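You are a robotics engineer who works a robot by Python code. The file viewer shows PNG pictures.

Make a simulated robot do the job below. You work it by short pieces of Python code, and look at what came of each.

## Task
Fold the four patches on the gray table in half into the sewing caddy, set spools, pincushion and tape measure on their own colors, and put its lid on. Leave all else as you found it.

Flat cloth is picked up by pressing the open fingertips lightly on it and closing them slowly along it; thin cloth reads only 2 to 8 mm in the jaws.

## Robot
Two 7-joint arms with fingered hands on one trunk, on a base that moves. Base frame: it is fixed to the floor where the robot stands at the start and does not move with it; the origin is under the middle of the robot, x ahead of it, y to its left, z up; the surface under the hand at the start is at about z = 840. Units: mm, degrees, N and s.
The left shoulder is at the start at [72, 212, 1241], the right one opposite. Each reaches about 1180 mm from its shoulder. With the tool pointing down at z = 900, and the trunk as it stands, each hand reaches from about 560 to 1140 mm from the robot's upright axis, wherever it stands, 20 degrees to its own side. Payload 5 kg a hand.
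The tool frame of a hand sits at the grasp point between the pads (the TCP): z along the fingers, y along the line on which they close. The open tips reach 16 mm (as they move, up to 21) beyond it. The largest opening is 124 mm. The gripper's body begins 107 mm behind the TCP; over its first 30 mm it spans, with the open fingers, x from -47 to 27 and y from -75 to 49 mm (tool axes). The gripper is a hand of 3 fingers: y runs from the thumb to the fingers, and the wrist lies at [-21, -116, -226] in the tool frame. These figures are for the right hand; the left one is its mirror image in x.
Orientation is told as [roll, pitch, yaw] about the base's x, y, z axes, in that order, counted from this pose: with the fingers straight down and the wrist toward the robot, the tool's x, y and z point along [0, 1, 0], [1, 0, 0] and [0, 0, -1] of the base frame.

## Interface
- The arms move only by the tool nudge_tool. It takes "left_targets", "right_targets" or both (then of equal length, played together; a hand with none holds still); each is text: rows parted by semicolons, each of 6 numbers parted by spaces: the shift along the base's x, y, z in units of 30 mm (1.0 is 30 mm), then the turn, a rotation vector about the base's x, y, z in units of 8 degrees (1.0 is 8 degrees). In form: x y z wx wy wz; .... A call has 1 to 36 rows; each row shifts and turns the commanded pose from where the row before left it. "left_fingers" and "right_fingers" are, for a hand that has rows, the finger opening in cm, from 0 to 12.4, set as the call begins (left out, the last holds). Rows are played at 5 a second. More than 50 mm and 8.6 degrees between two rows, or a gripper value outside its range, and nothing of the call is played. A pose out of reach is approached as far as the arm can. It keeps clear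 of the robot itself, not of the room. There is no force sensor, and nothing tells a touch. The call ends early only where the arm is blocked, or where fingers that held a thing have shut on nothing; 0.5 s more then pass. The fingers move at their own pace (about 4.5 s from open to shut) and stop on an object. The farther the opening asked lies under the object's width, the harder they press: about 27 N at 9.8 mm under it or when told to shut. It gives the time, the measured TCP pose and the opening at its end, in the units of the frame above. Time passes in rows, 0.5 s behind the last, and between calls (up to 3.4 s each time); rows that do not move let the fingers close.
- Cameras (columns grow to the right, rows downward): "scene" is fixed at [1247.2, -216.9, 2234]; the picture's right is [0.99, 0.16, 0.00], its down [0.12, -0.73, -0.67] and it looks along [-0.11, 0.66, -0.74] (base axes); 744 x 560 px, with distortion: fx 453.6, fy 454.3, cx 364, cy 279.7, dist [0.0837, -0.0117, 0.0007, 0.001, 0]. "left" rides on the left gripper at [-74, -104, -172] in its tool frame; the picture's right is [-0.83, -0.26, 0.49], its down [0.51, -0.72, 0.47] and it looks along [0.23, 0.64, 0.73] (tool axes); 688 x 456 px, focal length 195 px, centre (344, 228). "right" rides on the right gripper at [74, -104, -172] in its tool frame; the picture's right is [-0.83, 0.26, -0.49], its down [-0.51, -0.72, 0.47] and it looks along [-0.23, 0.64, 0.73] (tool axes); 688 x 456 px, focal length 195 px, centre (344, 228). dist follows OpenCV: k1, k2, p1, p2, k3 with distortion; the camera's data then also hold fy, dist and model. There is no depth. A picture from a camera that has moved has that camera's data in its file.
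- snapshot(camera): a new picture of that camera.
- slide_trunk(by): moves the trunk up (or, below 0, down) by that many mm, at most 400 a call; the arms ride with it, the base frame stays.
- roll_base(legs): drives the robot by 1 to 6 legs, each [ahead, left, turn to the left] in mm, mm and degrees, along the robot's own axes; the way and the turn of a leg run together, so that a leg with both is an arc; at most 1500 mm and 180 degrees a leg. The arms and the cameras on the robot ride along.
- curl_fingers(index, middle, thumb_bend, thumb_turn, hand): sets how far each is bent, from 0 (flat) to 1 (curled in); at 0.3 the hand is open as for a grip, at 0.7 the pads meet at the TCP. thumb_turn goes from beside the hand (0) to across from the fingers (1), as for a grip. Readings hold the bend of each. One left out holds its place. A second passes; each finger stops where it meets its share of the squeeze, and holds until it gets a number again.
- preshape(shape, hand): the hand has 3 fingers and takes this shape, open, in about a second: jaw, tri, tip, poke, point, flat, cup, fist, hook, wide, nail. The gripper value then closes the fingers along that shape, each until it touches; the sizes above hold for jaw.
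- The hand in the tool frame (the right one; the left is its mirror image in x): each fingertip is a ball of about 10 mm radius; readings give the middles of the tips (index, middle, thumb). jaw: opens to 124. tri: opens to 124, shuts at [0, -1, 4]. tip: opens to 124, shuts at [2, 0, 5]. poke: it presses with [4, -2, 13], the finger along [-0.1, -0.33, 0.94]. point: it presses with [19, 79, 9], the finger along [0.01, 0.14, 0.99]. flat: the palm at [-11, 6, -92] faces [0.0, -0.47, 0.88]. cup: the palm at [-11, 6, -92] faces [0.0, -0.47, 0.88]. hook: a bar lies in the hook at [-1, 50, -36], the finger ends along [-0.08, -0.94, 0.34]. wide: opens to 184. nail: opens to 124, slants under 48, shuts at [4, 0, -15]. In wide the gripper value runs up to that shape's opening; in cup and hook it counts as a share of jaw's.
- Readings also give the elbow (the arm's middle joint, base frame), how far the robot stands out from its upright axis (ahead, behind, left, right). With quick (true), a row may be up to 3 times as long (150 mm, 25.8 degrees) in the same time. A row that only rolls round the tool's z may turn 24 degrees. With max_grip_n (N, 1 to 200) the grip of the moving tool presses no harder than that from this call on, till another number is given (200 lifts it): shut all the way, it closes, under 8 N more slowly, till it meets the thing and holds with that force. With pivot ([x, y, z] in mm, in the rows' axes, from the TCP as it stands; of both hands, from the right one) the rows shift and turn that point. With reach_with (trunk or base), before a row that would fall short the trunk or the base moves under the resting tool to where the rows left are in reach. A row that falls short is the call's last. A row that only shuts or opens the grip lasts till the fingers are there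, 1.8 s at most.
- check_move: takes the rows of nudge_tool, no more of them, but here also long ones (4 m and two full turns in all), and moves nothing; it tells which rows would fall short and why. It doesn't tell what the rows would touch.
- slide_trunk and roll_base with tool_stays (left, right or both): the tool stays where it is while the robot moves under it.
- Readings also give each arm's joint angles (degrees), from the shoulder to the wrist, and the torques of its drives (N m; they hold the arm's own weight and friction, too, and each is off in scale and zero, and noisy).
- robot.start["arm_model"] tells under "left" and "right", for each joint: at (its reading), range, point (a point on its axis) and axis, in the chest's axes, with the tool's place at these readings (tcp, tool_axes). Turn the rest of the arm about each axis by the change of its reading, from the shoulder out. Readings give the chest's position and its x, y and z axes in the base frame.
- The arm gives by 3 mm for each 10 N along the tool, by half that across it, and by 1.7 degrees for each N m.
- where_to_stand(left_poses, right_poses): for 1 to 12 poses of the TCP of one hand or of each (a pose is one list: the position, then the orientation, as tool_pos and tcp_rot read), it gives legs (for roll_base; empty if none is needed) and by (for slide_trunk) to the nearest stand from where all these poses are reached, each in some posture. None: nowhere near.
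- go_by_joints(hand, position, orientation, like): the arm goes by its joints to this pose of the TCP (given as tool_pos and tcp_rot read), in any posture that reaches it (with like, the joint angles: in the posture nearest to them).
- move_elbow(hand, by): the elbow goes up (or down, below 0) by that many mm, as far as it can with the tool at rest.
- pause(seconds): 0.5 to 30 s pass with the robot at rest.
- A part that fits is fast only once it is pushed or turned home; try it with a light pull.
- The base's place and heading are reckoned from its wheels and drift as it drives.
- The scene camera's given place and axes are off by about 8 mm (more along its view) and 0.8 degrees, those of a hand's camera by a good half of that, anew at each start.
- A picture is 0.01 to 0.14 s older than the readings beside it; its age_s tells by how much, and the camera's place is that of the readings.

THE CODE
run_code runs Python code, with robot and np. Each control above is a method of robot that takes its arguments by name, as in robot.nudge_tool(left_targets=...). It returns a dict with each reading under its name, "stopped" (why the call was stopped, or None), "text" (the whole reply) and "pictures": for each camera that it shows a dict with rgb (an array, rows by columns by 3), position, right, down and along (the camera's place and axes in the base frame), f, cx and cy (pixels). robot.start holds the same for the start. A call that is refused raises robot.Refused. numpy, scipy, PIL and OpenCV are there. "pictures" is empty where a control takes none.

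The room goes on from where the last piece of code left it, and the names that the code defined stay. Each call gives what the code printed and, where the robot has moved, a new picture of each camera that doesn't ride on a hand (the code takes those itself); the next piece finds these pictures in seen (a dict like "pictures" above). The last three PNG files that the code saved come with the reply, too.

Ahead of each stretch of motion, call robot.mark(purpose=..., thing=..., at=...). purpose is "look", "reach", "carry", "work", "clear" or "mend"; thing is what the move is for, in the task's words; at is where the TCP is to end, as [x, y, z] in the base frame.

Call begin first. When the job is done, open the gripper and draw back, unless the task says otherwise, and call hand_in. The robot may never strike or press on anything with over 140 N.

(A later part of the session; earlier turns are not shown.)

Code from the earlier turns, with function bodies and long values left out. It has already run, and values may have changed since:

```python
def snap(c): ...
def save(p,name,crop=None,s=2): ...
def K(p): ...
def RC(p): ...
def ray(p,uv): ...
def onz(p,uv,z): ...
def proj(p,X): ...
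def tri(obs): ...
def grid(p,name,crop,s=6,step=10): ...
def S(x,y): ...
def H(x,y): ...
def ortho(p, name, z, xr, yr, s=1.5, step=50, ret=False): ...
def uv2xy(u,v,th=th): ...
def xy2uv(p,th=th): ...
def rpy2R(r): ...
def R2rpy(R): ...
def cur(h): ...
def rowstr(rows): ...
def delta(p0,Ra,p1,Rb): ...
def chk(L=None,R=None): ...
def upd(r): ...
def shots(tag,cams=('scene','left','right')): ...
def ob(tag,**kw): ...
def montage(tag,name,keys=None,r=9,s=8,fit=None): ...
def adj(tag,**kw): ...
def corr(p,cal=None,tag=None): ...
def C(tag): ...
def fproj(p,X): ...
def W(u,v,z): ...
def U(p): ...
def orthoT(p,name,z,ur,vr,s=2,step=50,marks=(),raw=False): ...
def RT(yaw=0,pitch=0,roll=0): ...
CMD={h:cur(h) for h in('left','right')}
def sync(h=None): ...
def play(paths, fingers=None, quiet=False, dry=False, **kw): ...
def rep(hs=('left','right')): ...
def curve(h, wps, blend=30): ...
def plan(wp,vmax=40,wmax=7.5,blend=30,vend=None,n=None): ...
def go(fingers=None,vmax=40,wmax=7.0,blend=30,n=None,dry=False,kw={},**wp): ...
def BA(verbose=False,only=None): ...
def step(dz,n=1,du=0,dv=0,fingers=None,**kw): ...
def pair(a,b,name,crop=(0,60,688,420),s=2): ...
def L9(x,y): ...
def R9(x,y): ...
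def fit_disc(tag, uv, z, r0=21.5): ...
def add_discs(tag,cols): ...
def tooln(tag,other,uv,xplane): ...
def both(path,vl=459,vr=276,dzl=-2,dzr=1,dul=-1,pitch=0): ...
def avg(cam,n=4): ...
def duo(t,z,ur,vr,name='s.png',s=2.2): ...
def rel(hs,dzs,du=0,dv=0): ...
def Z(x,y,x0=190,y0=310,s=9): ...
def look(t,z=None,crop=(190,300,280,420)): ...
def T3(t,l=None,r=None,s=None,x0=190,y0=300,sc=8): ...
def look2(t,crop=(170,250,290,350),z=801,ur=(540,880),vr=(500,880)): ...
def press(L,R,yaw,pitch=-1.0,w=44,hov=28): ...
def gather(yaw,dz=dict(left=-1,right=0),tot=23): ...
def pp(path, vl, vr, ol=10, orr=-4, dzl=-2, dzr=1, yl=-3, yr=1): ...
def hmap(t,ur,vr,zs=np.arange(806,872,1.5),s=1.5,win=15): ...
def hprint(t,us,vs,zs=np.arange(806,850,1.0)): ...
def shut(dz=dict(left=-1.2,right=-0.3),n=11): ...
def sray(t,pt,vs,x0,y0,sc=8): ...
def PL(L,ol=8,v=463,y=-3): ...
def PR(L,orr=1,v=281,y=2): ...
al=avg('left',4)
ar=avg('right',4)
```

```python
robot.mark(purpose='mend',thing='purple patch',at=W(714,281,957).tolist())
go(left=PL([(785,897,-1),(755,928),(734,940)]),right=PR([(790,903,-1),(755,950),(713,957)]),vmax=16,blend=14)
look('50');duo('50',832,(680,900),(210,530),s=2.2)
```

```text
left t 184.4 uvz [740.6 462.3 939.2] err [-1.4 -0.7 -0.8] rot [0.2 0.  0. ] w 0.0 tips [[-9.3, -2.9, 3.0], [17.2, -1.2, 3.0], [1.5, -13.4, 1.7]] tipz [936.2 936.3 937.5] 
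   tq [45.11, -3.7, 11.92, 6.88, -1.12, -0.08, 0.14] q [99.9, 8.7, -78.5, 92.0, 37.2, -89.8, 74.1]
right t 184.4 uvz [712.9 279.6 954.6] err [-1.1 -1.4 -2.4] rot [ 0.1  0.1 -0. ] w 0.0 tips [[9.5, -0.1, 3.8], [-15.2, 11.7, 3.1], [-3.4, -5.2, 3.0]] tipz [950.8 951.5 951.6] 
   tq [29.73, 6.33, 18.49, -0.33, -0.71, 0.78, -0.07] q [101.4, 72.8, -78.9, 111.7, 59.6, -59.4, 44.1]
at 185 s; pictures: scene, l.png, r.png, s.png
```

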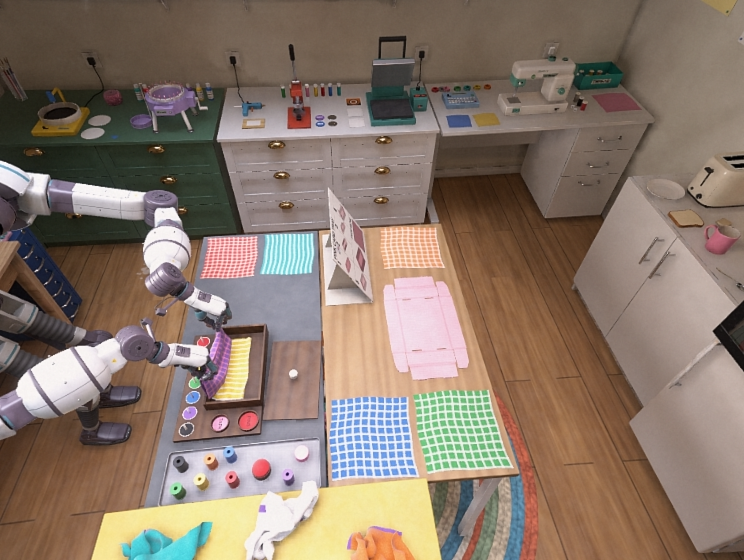

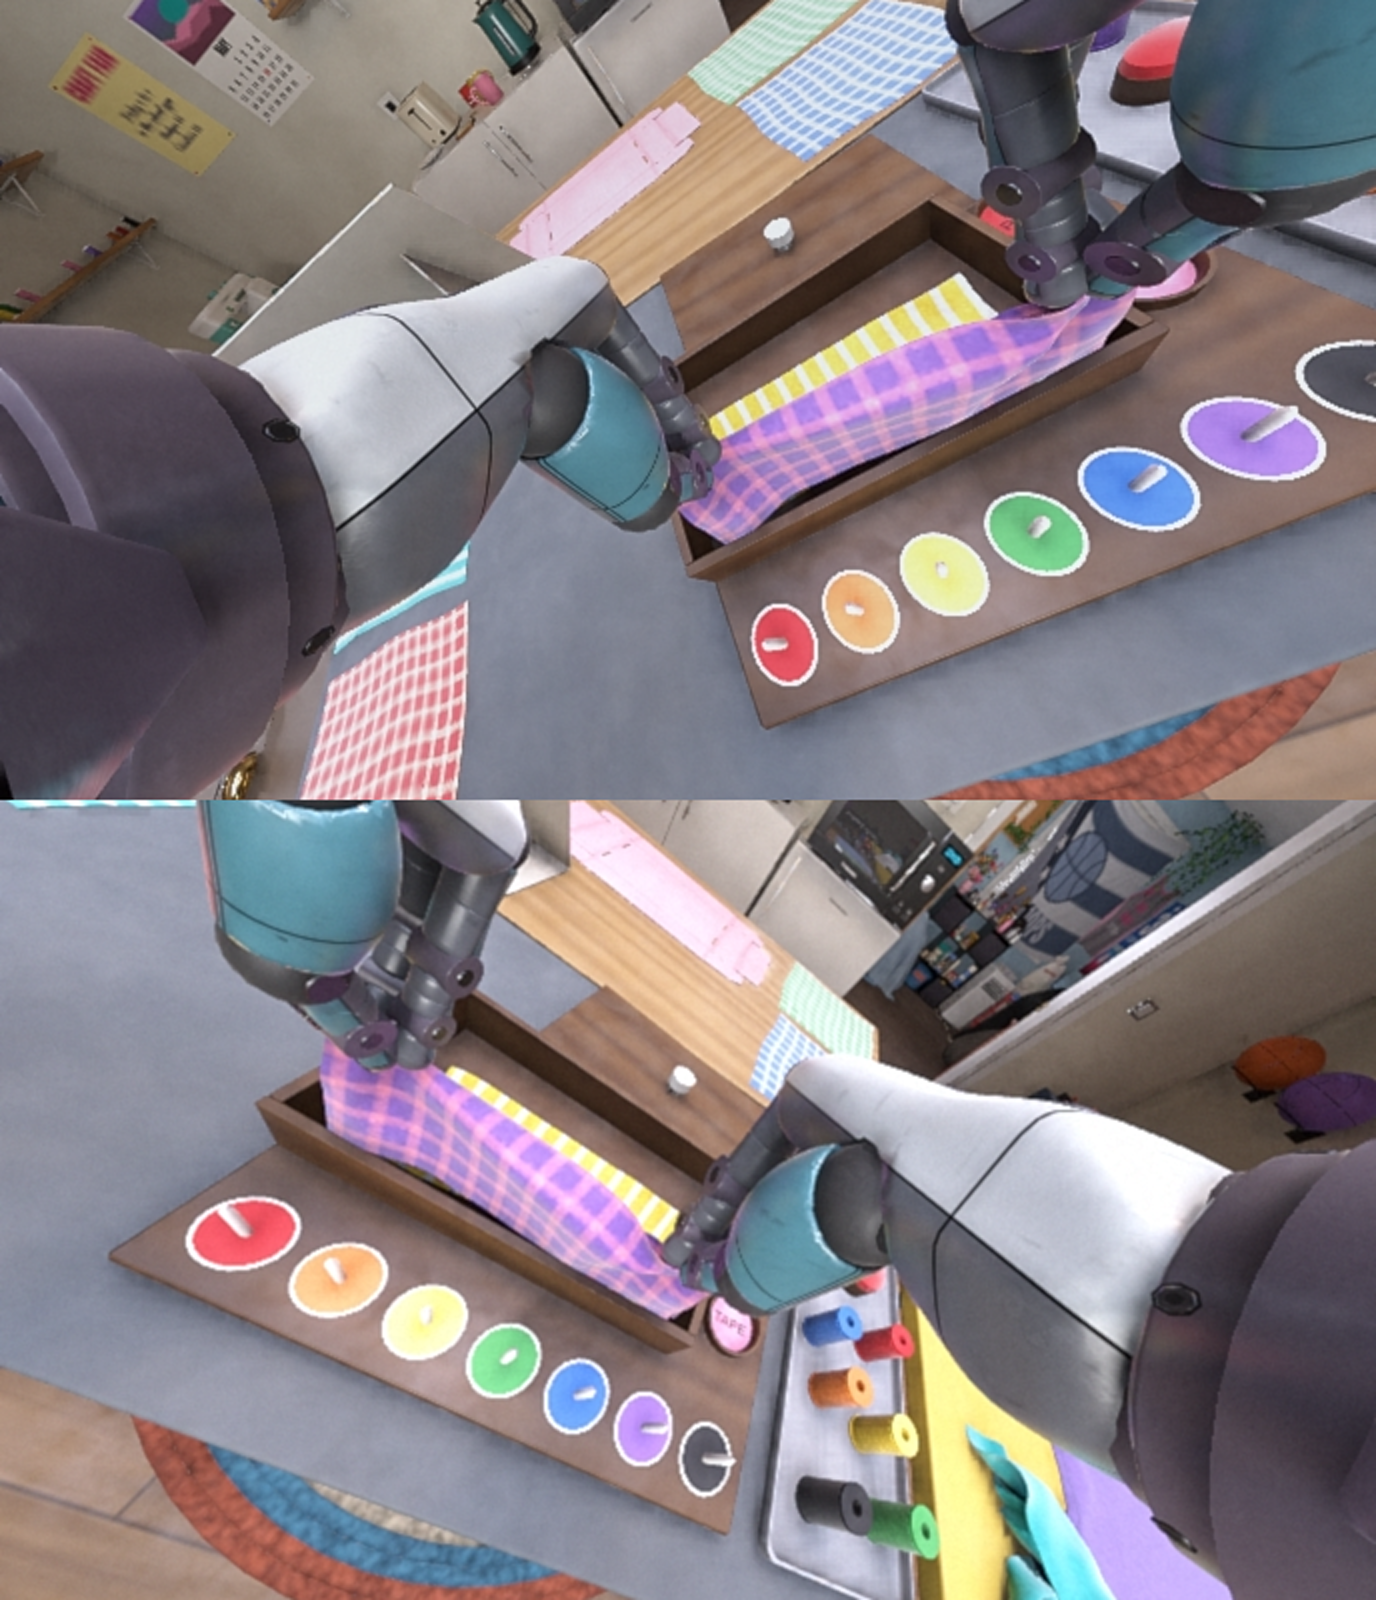

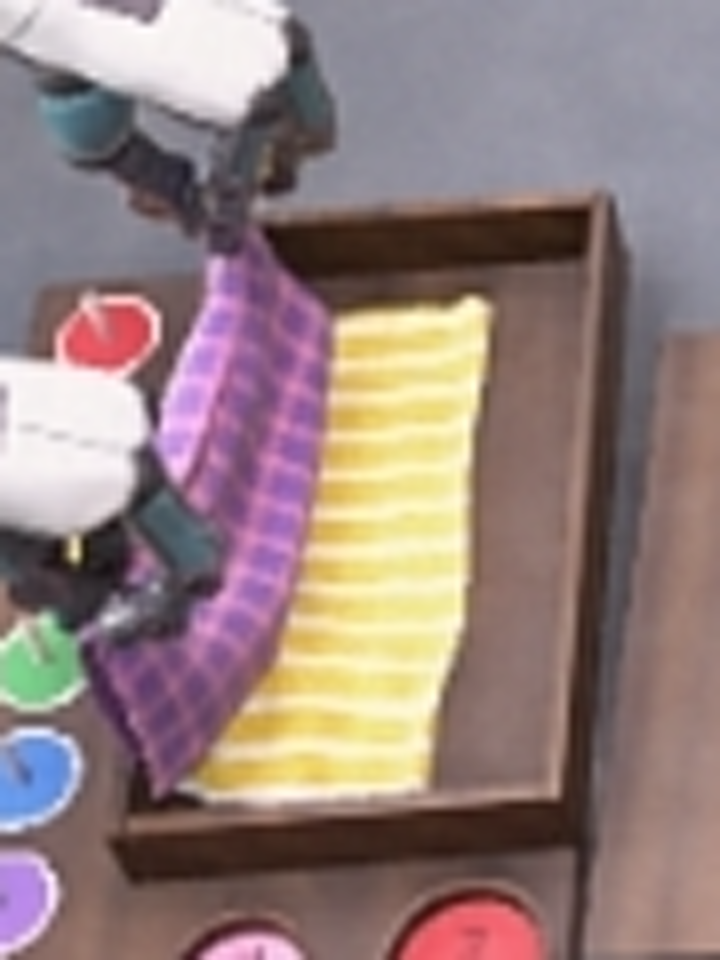

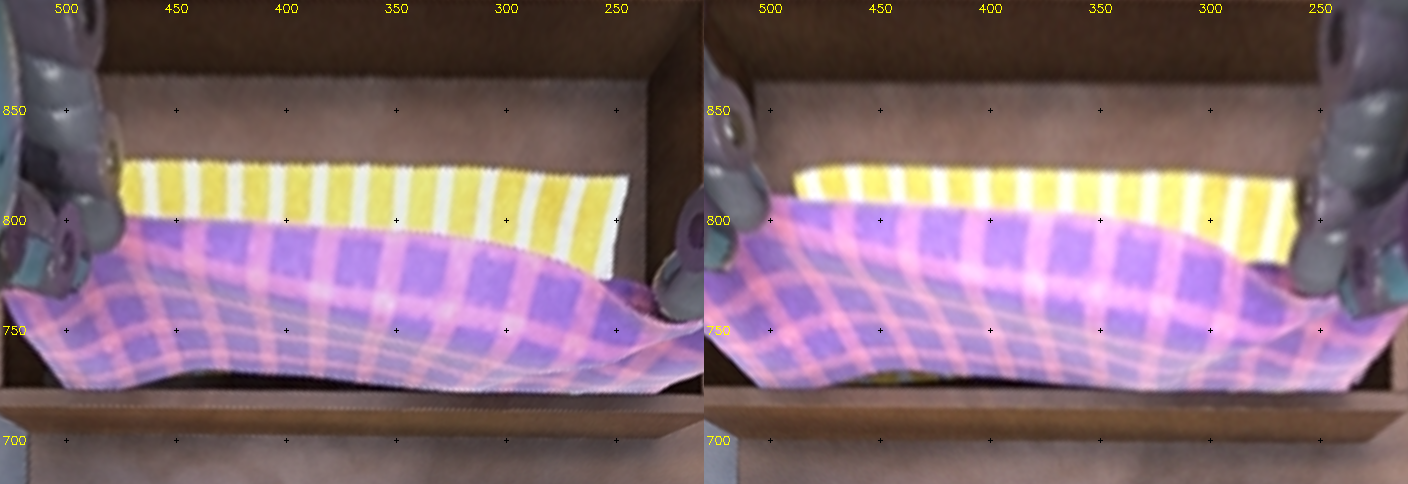

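```python
robot.mark(purpose='work',thing='purple patch',at=W(803,281,863).tolist())
go(left=PL([(738,925),(746,909),(765,891),(786,871,-1),(797,859,-2)]),right=PR([(730,943),(746,926),(769,902),(791,877,-1),(802,863,-2)]),vmax=11,blend=6)
look('51');duo('51',832,(700,900),(210,530),s=2.2)
```

```text
left t 188.2 uvz [803.9 462.1 858.3] err [-1.1 -0.9 -0.7] rot [-0.  -0.3 -0. ] w 0.0 tips [[-9.3, -2.9, 3.0], [17.2, -1.2, 3.0], [1.5, -13.4, 1.7]] tipz [855.2 855.2 856.1] 
   tq [47.07, -4.01, 11.73, 7.98, -1.13, 0.17, 0.19] q [96.5, 6.8, -81.8, 80.3, 32.0, -77.9, 71.9]
right t 188.2 uvz [801.6 278.6 861.2] err [-1.4 -2.4 -1.8] rot [-0.   0.1 -0. ] w 0.0 tips [[9.5, -0.1, 3.8], [-15.2, 11.7, 3.1], [-3.4, -5.2, 3.0]] tipz [857.4 858.5 858. ] 
   tq [35.14, 7.6, 18.35, 1.0, -0.54, 1.04, 0.03] q [96.2, 62.8, -81.4, 95.9, 54.1, -49.5, 42.7]
at 188 s; pictures: scene, l.png, r.png, s.png
```

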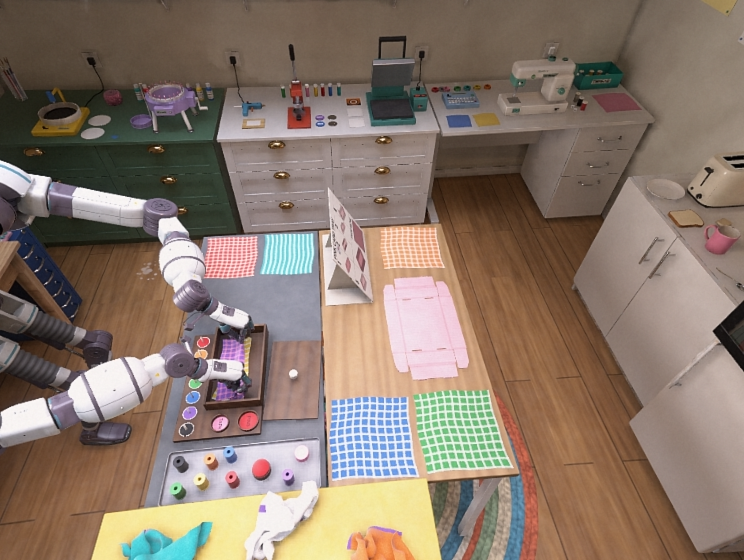

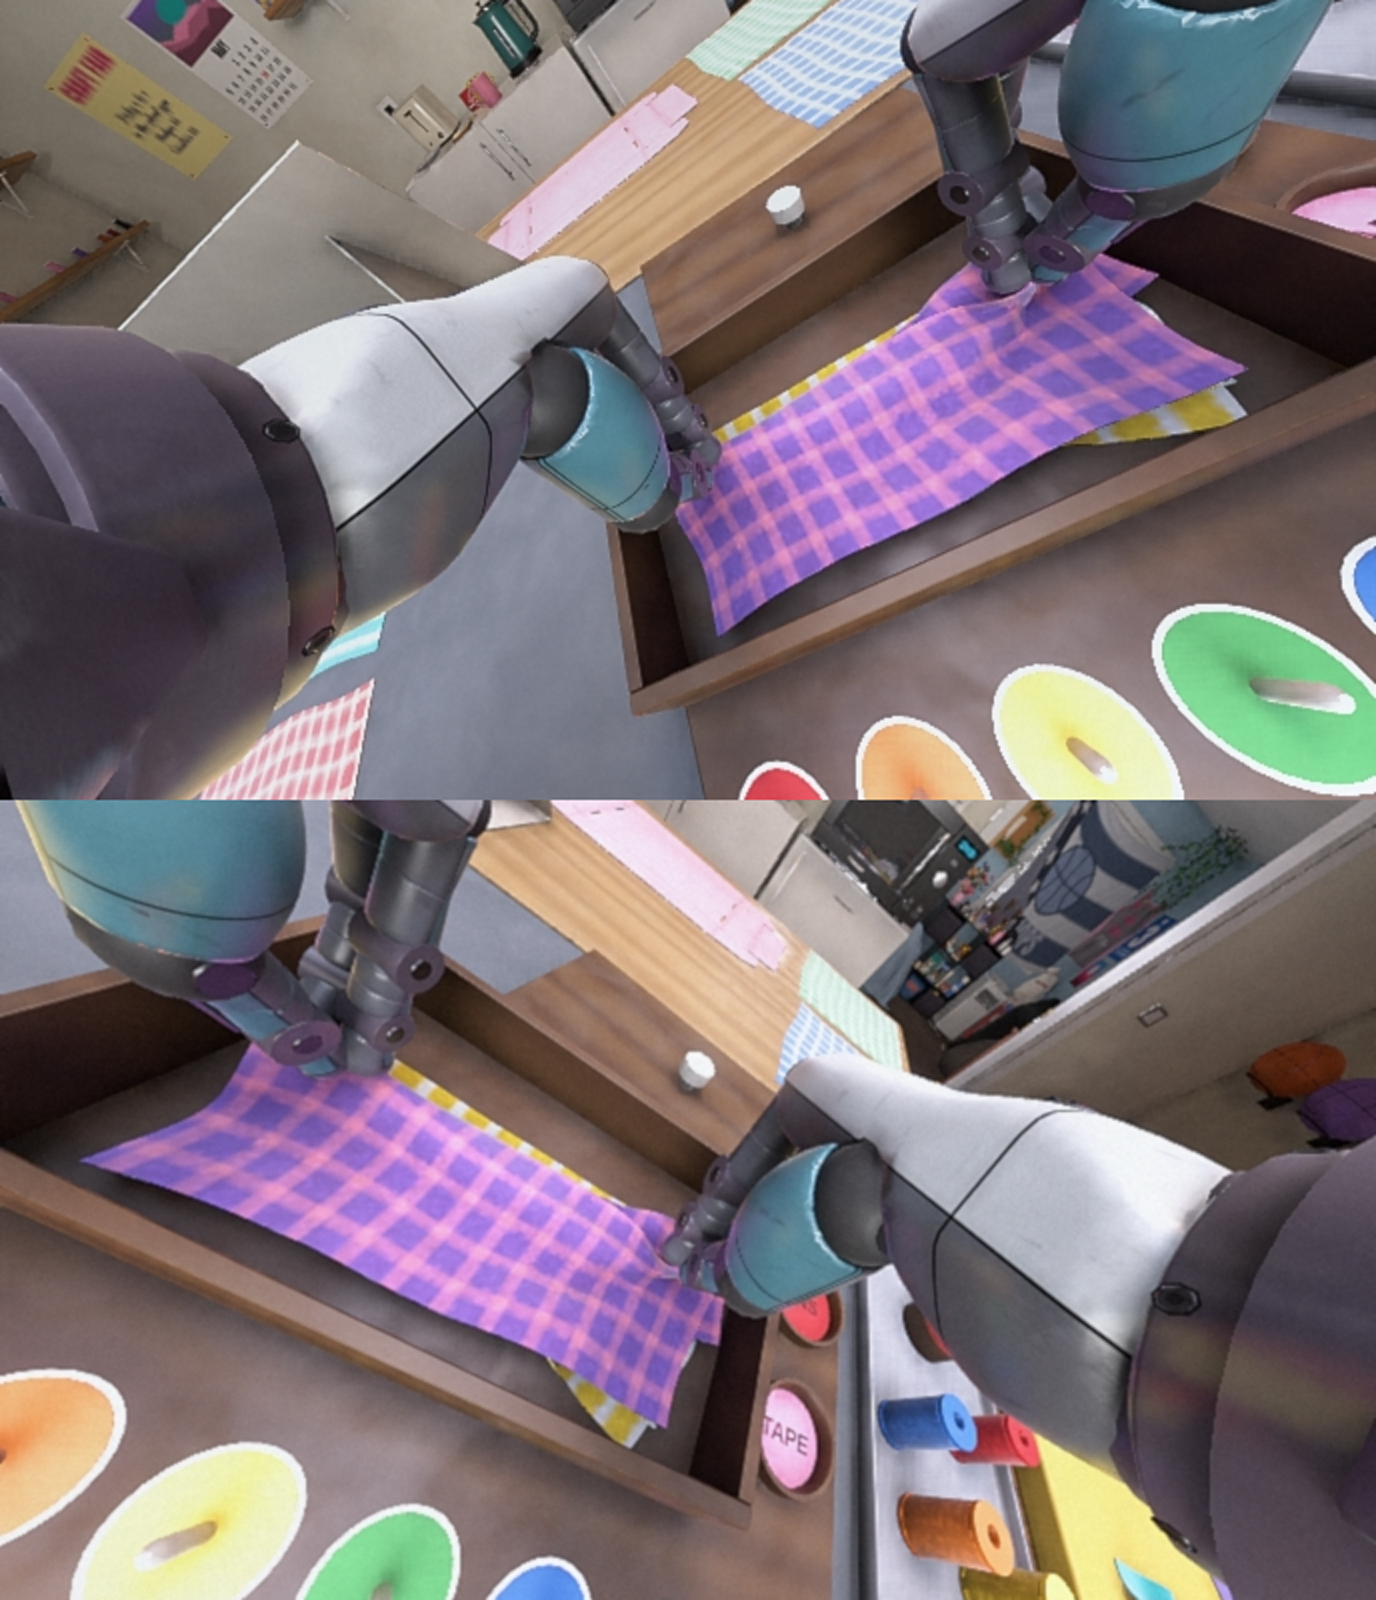

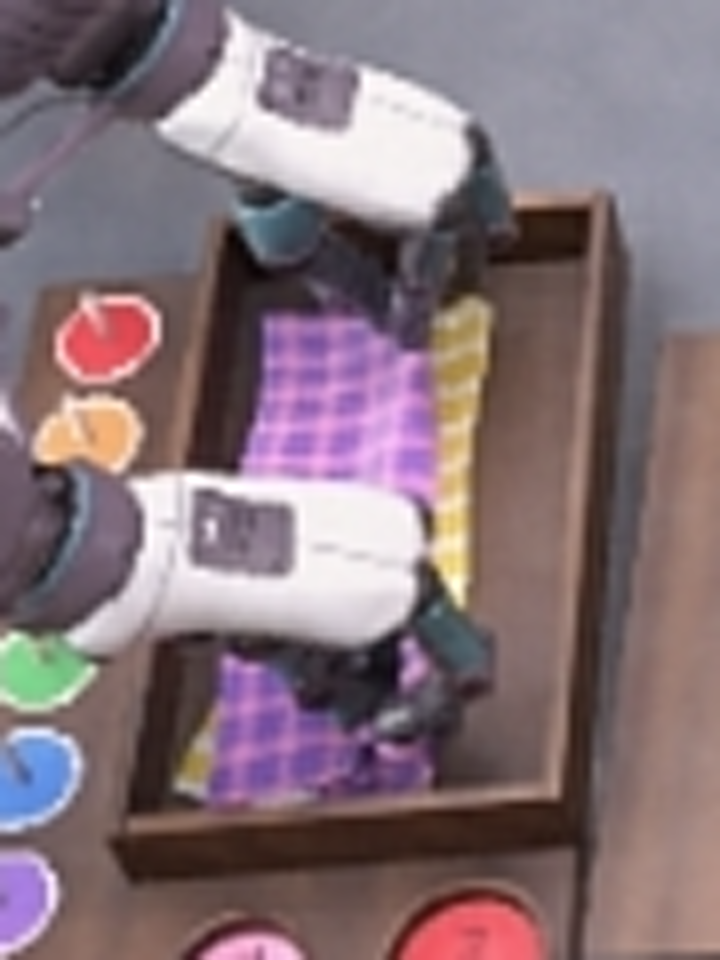

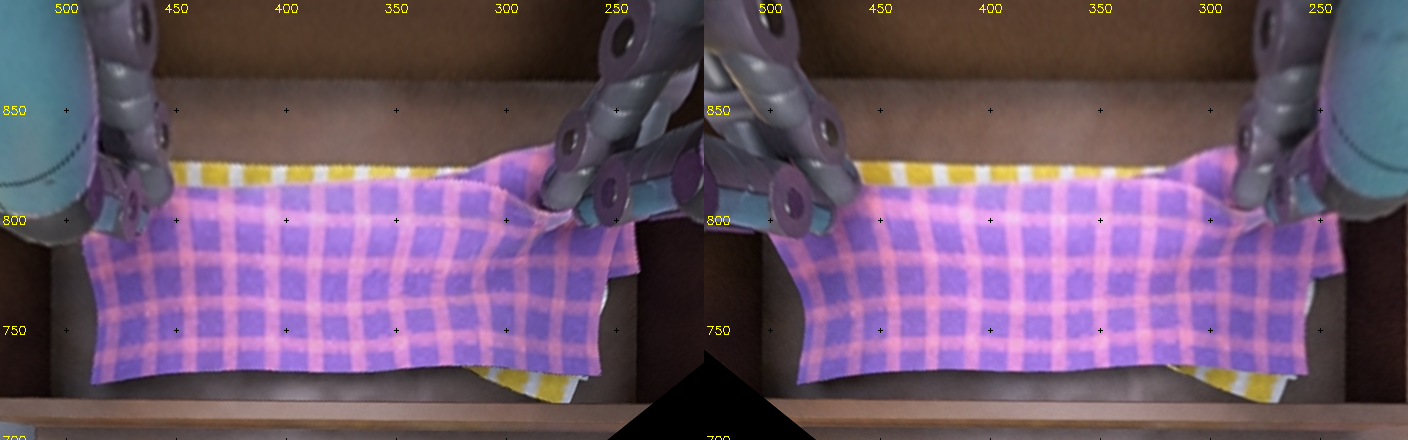

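```python
robot.mark(purpose='work',thing='purple patch',at=W(840,281,865).tolist())
go(left=PL([(806,860,-2,-2)]),right=PR([(839,865,-7,1)],y=4),vmax=8,blend=6)
look('52');duo('52',832,(700,900),(210,530),s=2.2)
```

```text
left t 189.8 uvz [812.6 460.5 859.2] err [-1.4 -0.5 -0.8] rot [-0.  -0.3  0.1] w 0.0 tips [[-9.3, -2.9, 3.0], [17.2, -1.2, 3.0], [1.5, -13.4, 1.7]] tipz [856.1 856.1 857. ] 
   tq [46.76, -4.51, 11.77, 7.82, -1.03, 0.09, 0.22] q [96.8, 6.2, -81.5, 78.7, 32.2, -77.4, 71.1]
right t 189.8 uvz [839.2 280.4 863.1] err [-0.8 -1.6 -1.9] rot [-0.3  0.1  0.2] w 0.0 tips [[9.5, -0.1, 3.8], [-15.2, 11.7, 3.1], [-3.4, -5.2, 3.0]] tipz [859.3 861.5 859.5] 
   tq [35.22, 7.97, 18.0, 1.17, -0.64, 1.22, 0.02] q [96.6, 60.8, -81.9, 92.0, 52.0, -43.7, 41.2]
at 190 s; pictures: scene, l.png, r.png, s.png
```

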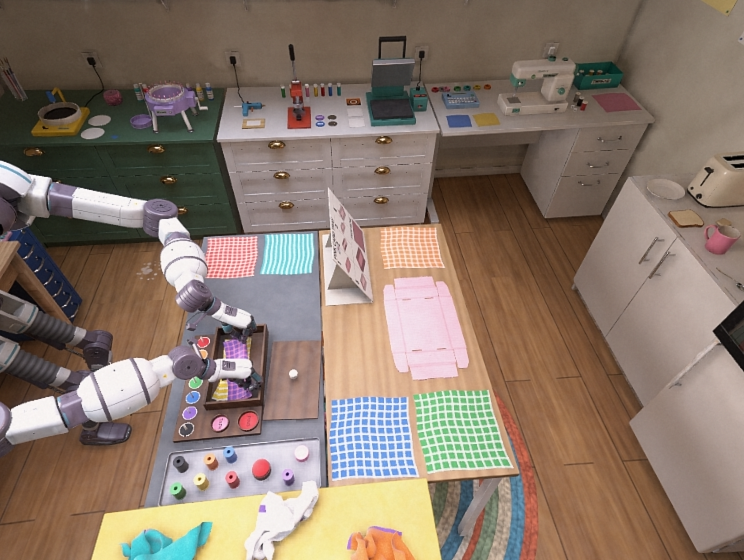

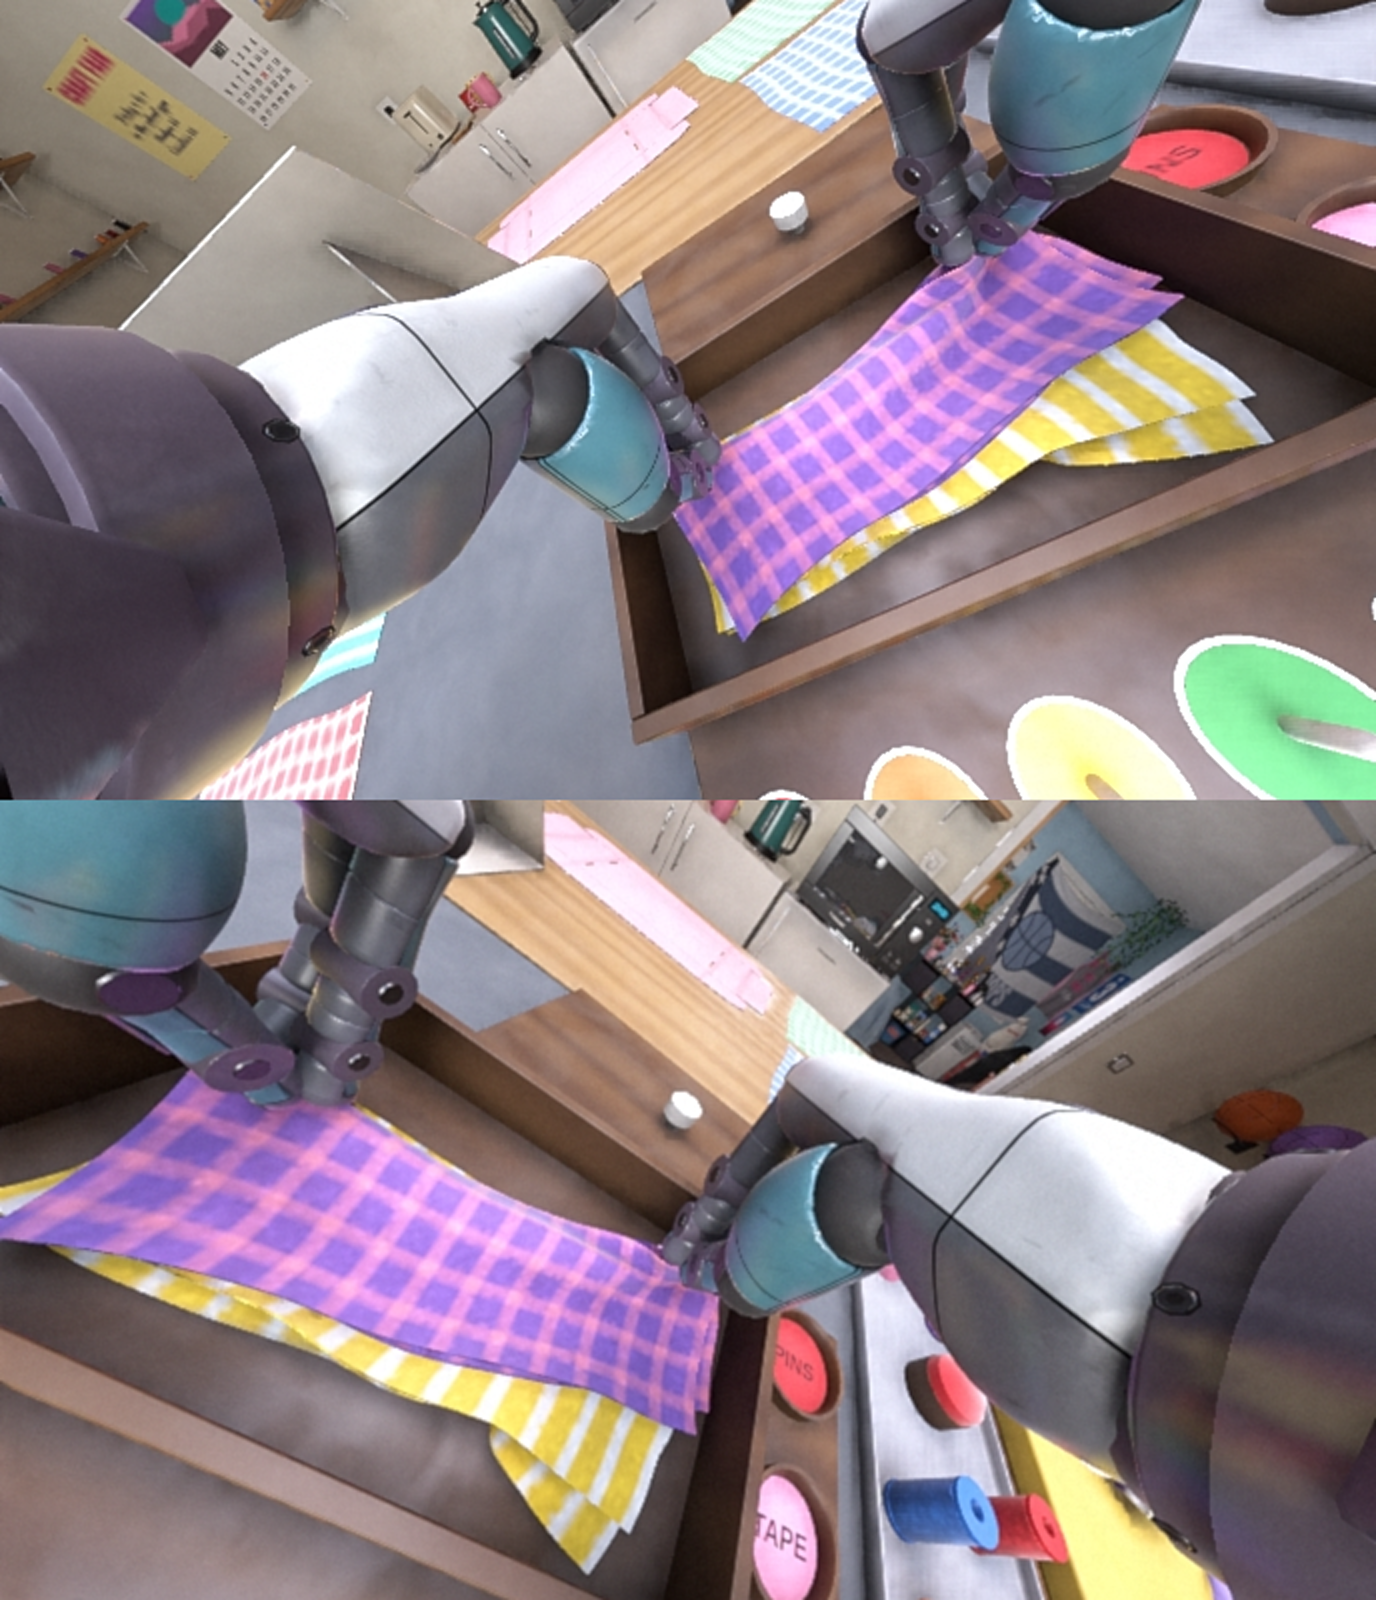

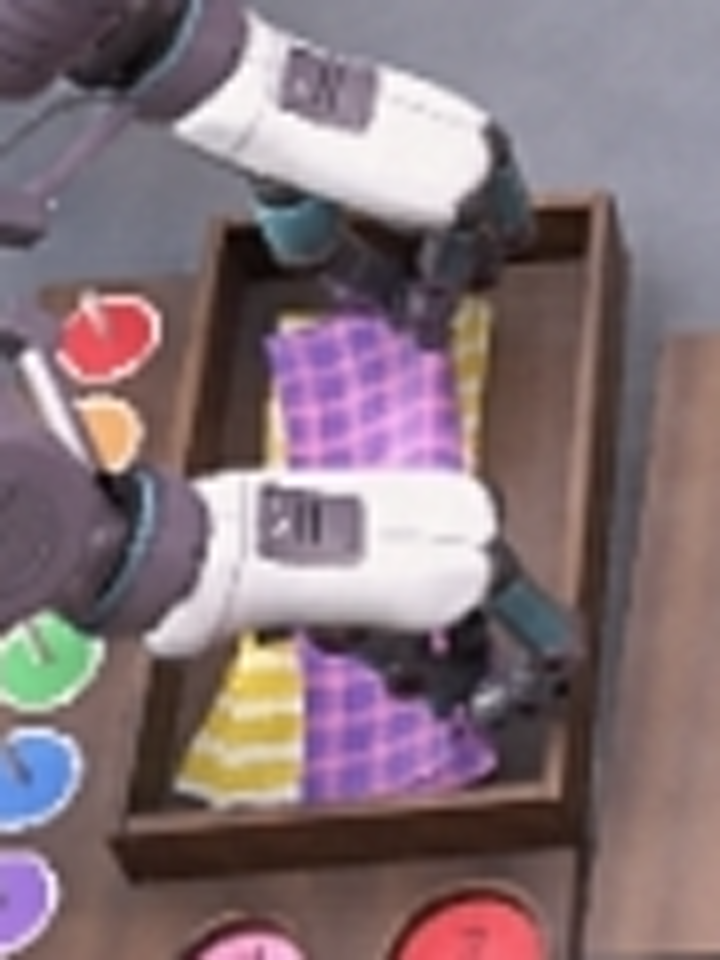

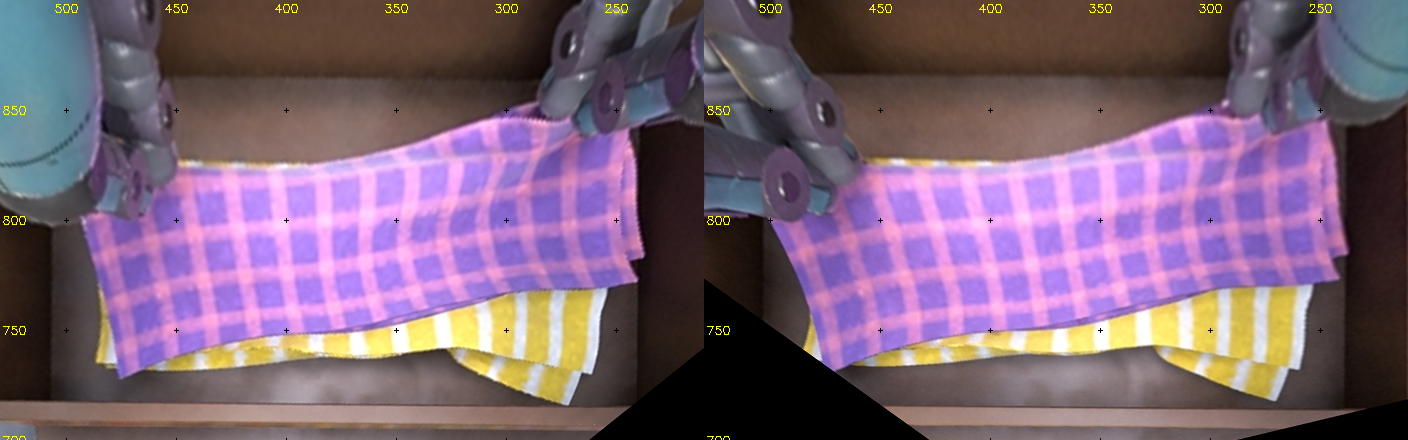

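```python
robot.mark(purpose='clear',thing='purple patch',at=W(848,290,920).tolist())
sl=[(2,1),(4,3),(8,7),(13,14),(18,26),(21,42),(23,60)]
sr=[(0.5,3),(1,8),(2,14),(4,22),(6,32),(8,44),(9,58)]
play({'left':[(CMD['left'][0]+W(a,0,b),CMD['left'][1]) for a,b in sl],'right':[(CMD['right'][0]+W(a,0,b),CMD['right'][1]) for a,b in sr]},dict(left=18,right=16))
look('53');duo('53',832,(700,900),(210,530),s=2.2)
hprint('53',range(870,720,-10),range(480,250,-25),zs=np.arange(812,870,1.0))
```

```text
left t 191.7 uvz [835.4 460.2 918.9] err [-1.6 -0.8 -1.1] rot [ 0.1 -0.3  0.1] w 18.5 tips [[-8.8, 18.8, 5.3], [15.7, 18.7, 5.0], [-0.4, -20.4, 2.6]] tipz [914.4 914.7 915.5] 
   tq [48.66, -5.38, 11.88, 7.28, -1.04, 0.16, 0.19] q [100.9, 5.4, -79.1, 76.6, 36.0, -78.9, 67.7]
right t 191.7 uvz [847.3 280.2 921.6] err [-1.7 -1.8 -1.4] rot [-0.2  0.2  0.2] w 17.1 tips [[7.9, 16.9, 5.4], [-15.4, 18.1, 5.6], [-0.8, -18.8, 2.8]] tipz [918.2 918.2 916.6] 
   tq [36.85, 6.36, 19.1, 1.52, -0.54, 1.16, 0.02] q [101.3, 61.3, -81.2, 92.8, 56.6, -47.7, 38.2]
       480  455  430  405  380  355  330  305  280  255
 870:  869  868  867  867  866  815  866  867  868  821
 860:    .  821  824  824  833  823  829  830  840  840
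 850:    .  831  844  853  826  828  847  837  848  844
 840:  814  847  861  820  825  833  868  841  844  843
 830:  834  836  869  835  837  841  846  845  842  843
 820:  866  839  847  847  845  846  846  846  843  845
 810:  850  851  857  847  846  845  840  835  836  851
 800:  851  847  845  845  842  839  833  832  836  838
 790:  849  846  842  839  836  834  831  831  833  840
 780:  847  841  837  832  831  831  832  835  835  833
 770:  834  835  833  832  830  831  835  837  834  832
 760:  830  833  834  833  833  835  839  838  833  832
 750:  830  835  835  836  836  838  841  839  833  831
 740:  833  828  831  835  838  841  839  836  832  829
 730:    .  828  835  834  869  869  823  826  829  827
at 192 s; pictures: scene, l.png, r.png, s.png
```

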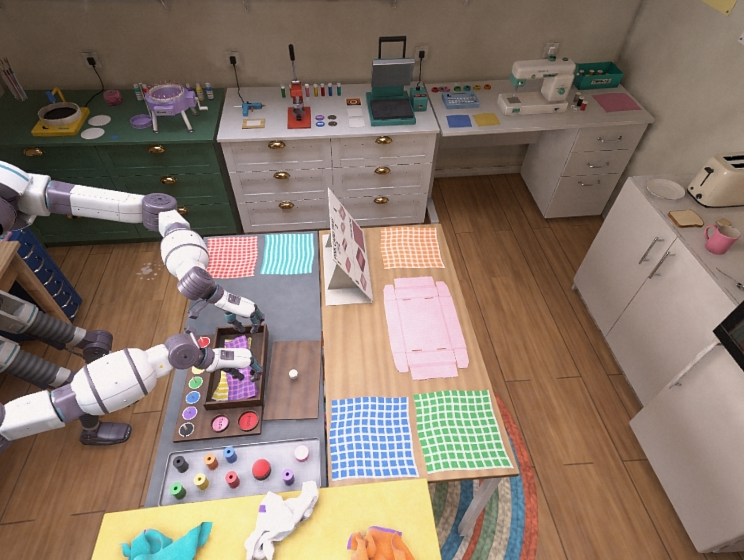

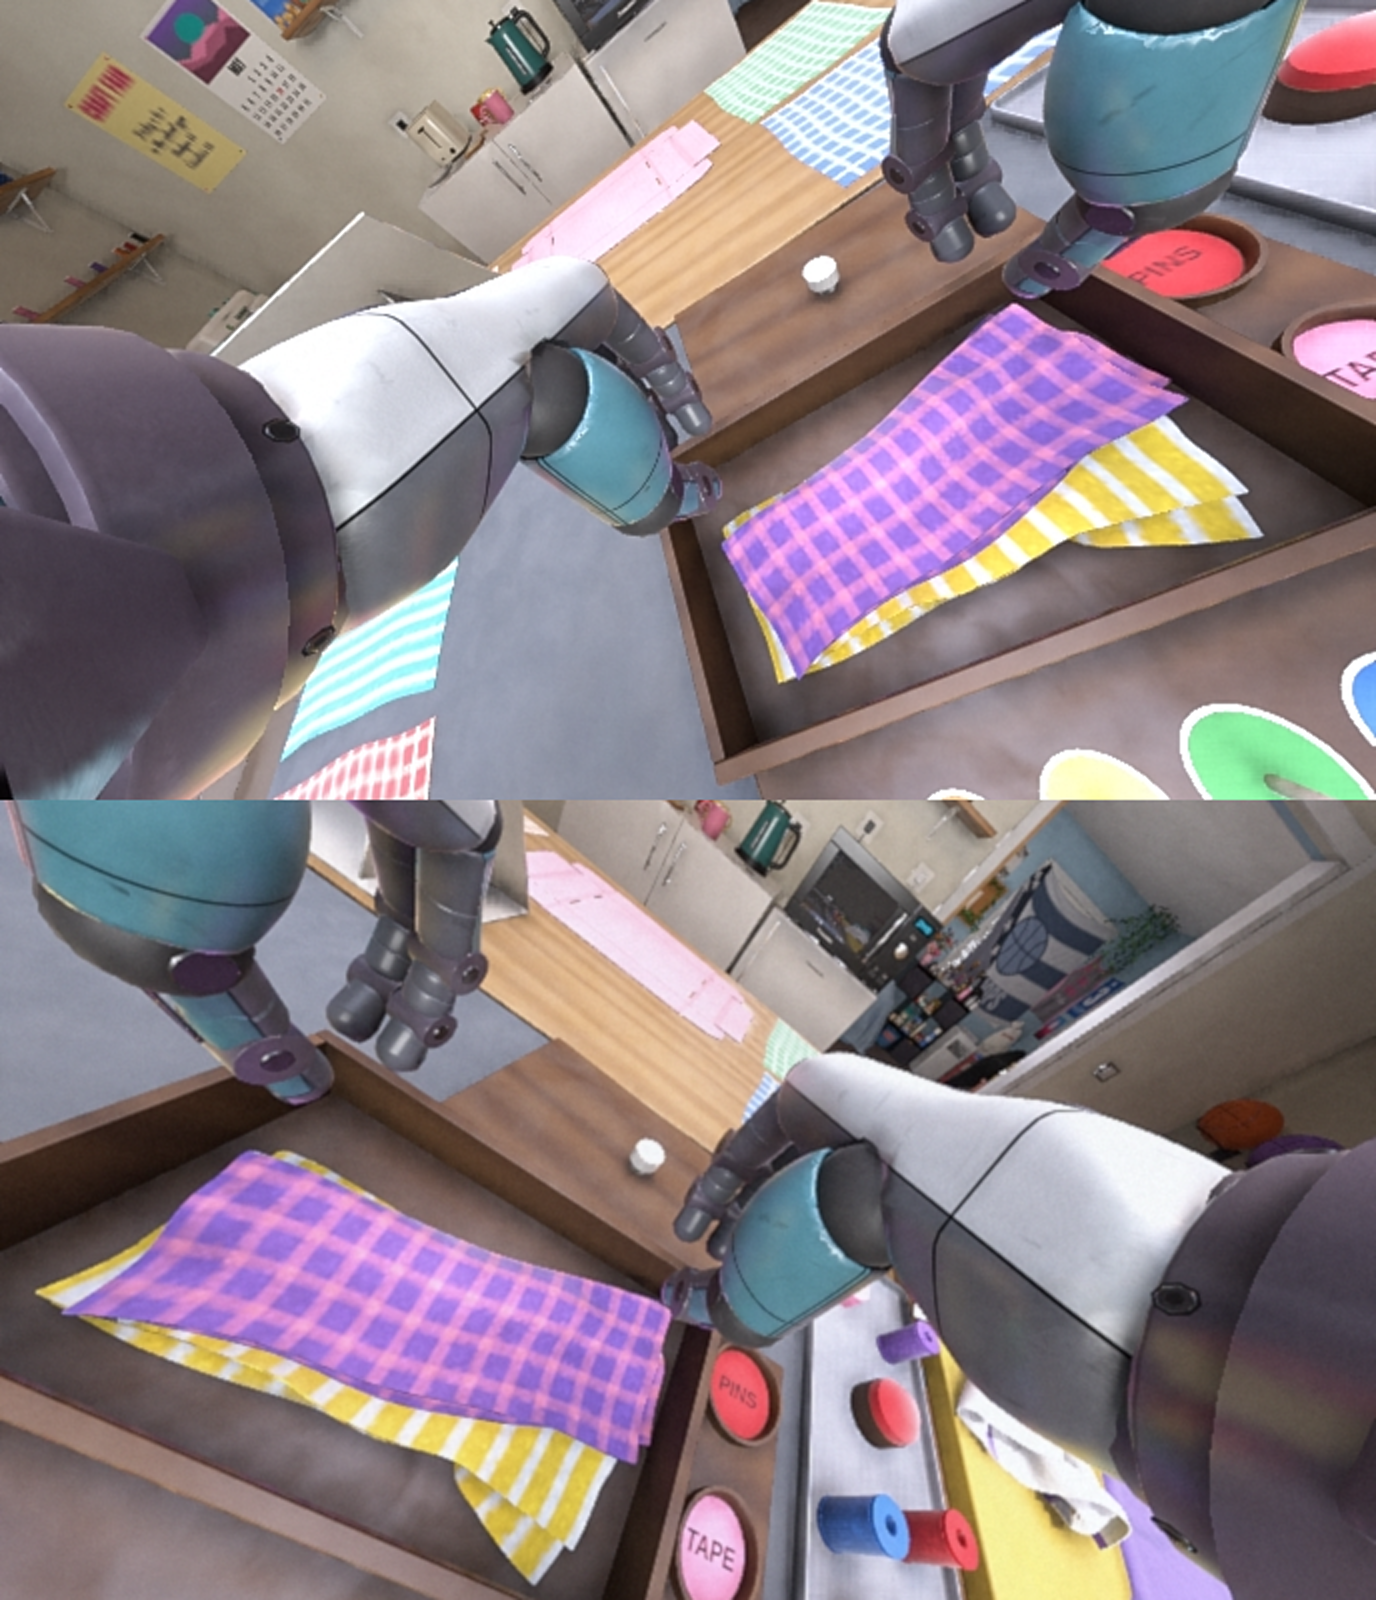

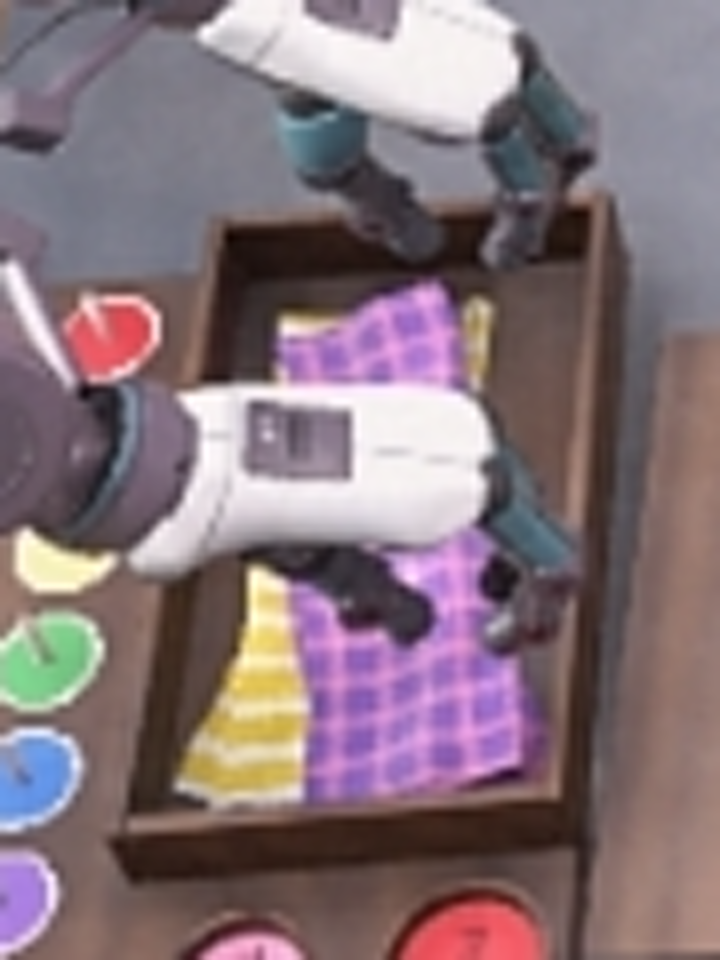

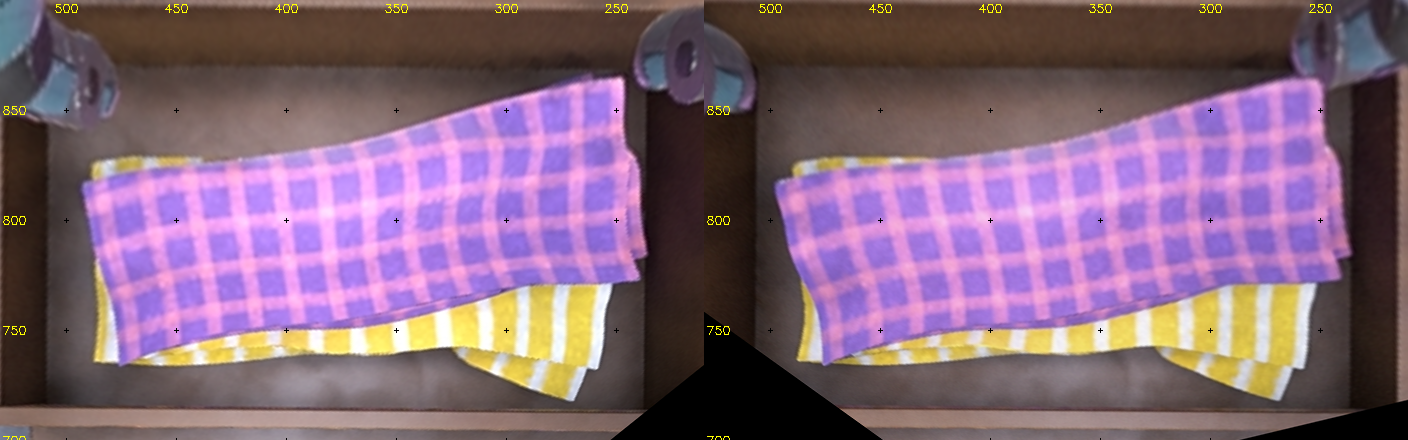

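```python
robot.mark(purpose='reach',thing='red patch',at=W(712,850,815).tolist())
go(left=[(W(770,760,925),RT(-3,-1)),(W(720,1000,885),RT(-3,-1)),(W(714,1036,846),RT(-3,-1))],right=[(W(775,575,925),RT(1,-1)),(W(718,815,888),RT(1,-1)),(W(712,850,850),RT(1,-1))],fingers=dict(left=46,right=46),vmax=38,blend=40)
look2('54',crop=(180,215,300,315),ur=(560,860),vr=(770,1110))
```

```text
left t 195.7 uvz [ 712.4 1035.3  845.1] err [-1.6 -0.7 -0.9] rot [ 0.1 -0.2  0.1] w 45.5 tips [[-8.6, 33.5, 5.3], [16.0, 33.0, 4.7], [0.5, -34.6, 3.1]] tipz [840.5 841.1 841.3] 
   tq [28.76, 13.09, 13.09, 5.98, -0.54, 0.39, 0.28] q [87.7, 69.4, -75.7, 109.1, 48.1, -51.9, 48.1]
right t 195.7 uvz [711.1 848.3 847.9] err [-0.9 -1.7 -2.1] rot [-0.2 -0.1 -0. ] w 46.2 tips [[7.8, 32.8, 5.6], [-15.3, 32.6, 3.9], [0.3, -33.1, 2.8]] tipz [842.9 844.7 844.5] 
   tq [41.85, -4.68, 16.96, 3.49, -1.57, 0.19, 0.15] q [98.3, 11.8, -88.4, 95.6, 33.5, -85.4, 84.6]
at 196 s; pictures: scene, l.png, r.png, s.png
```

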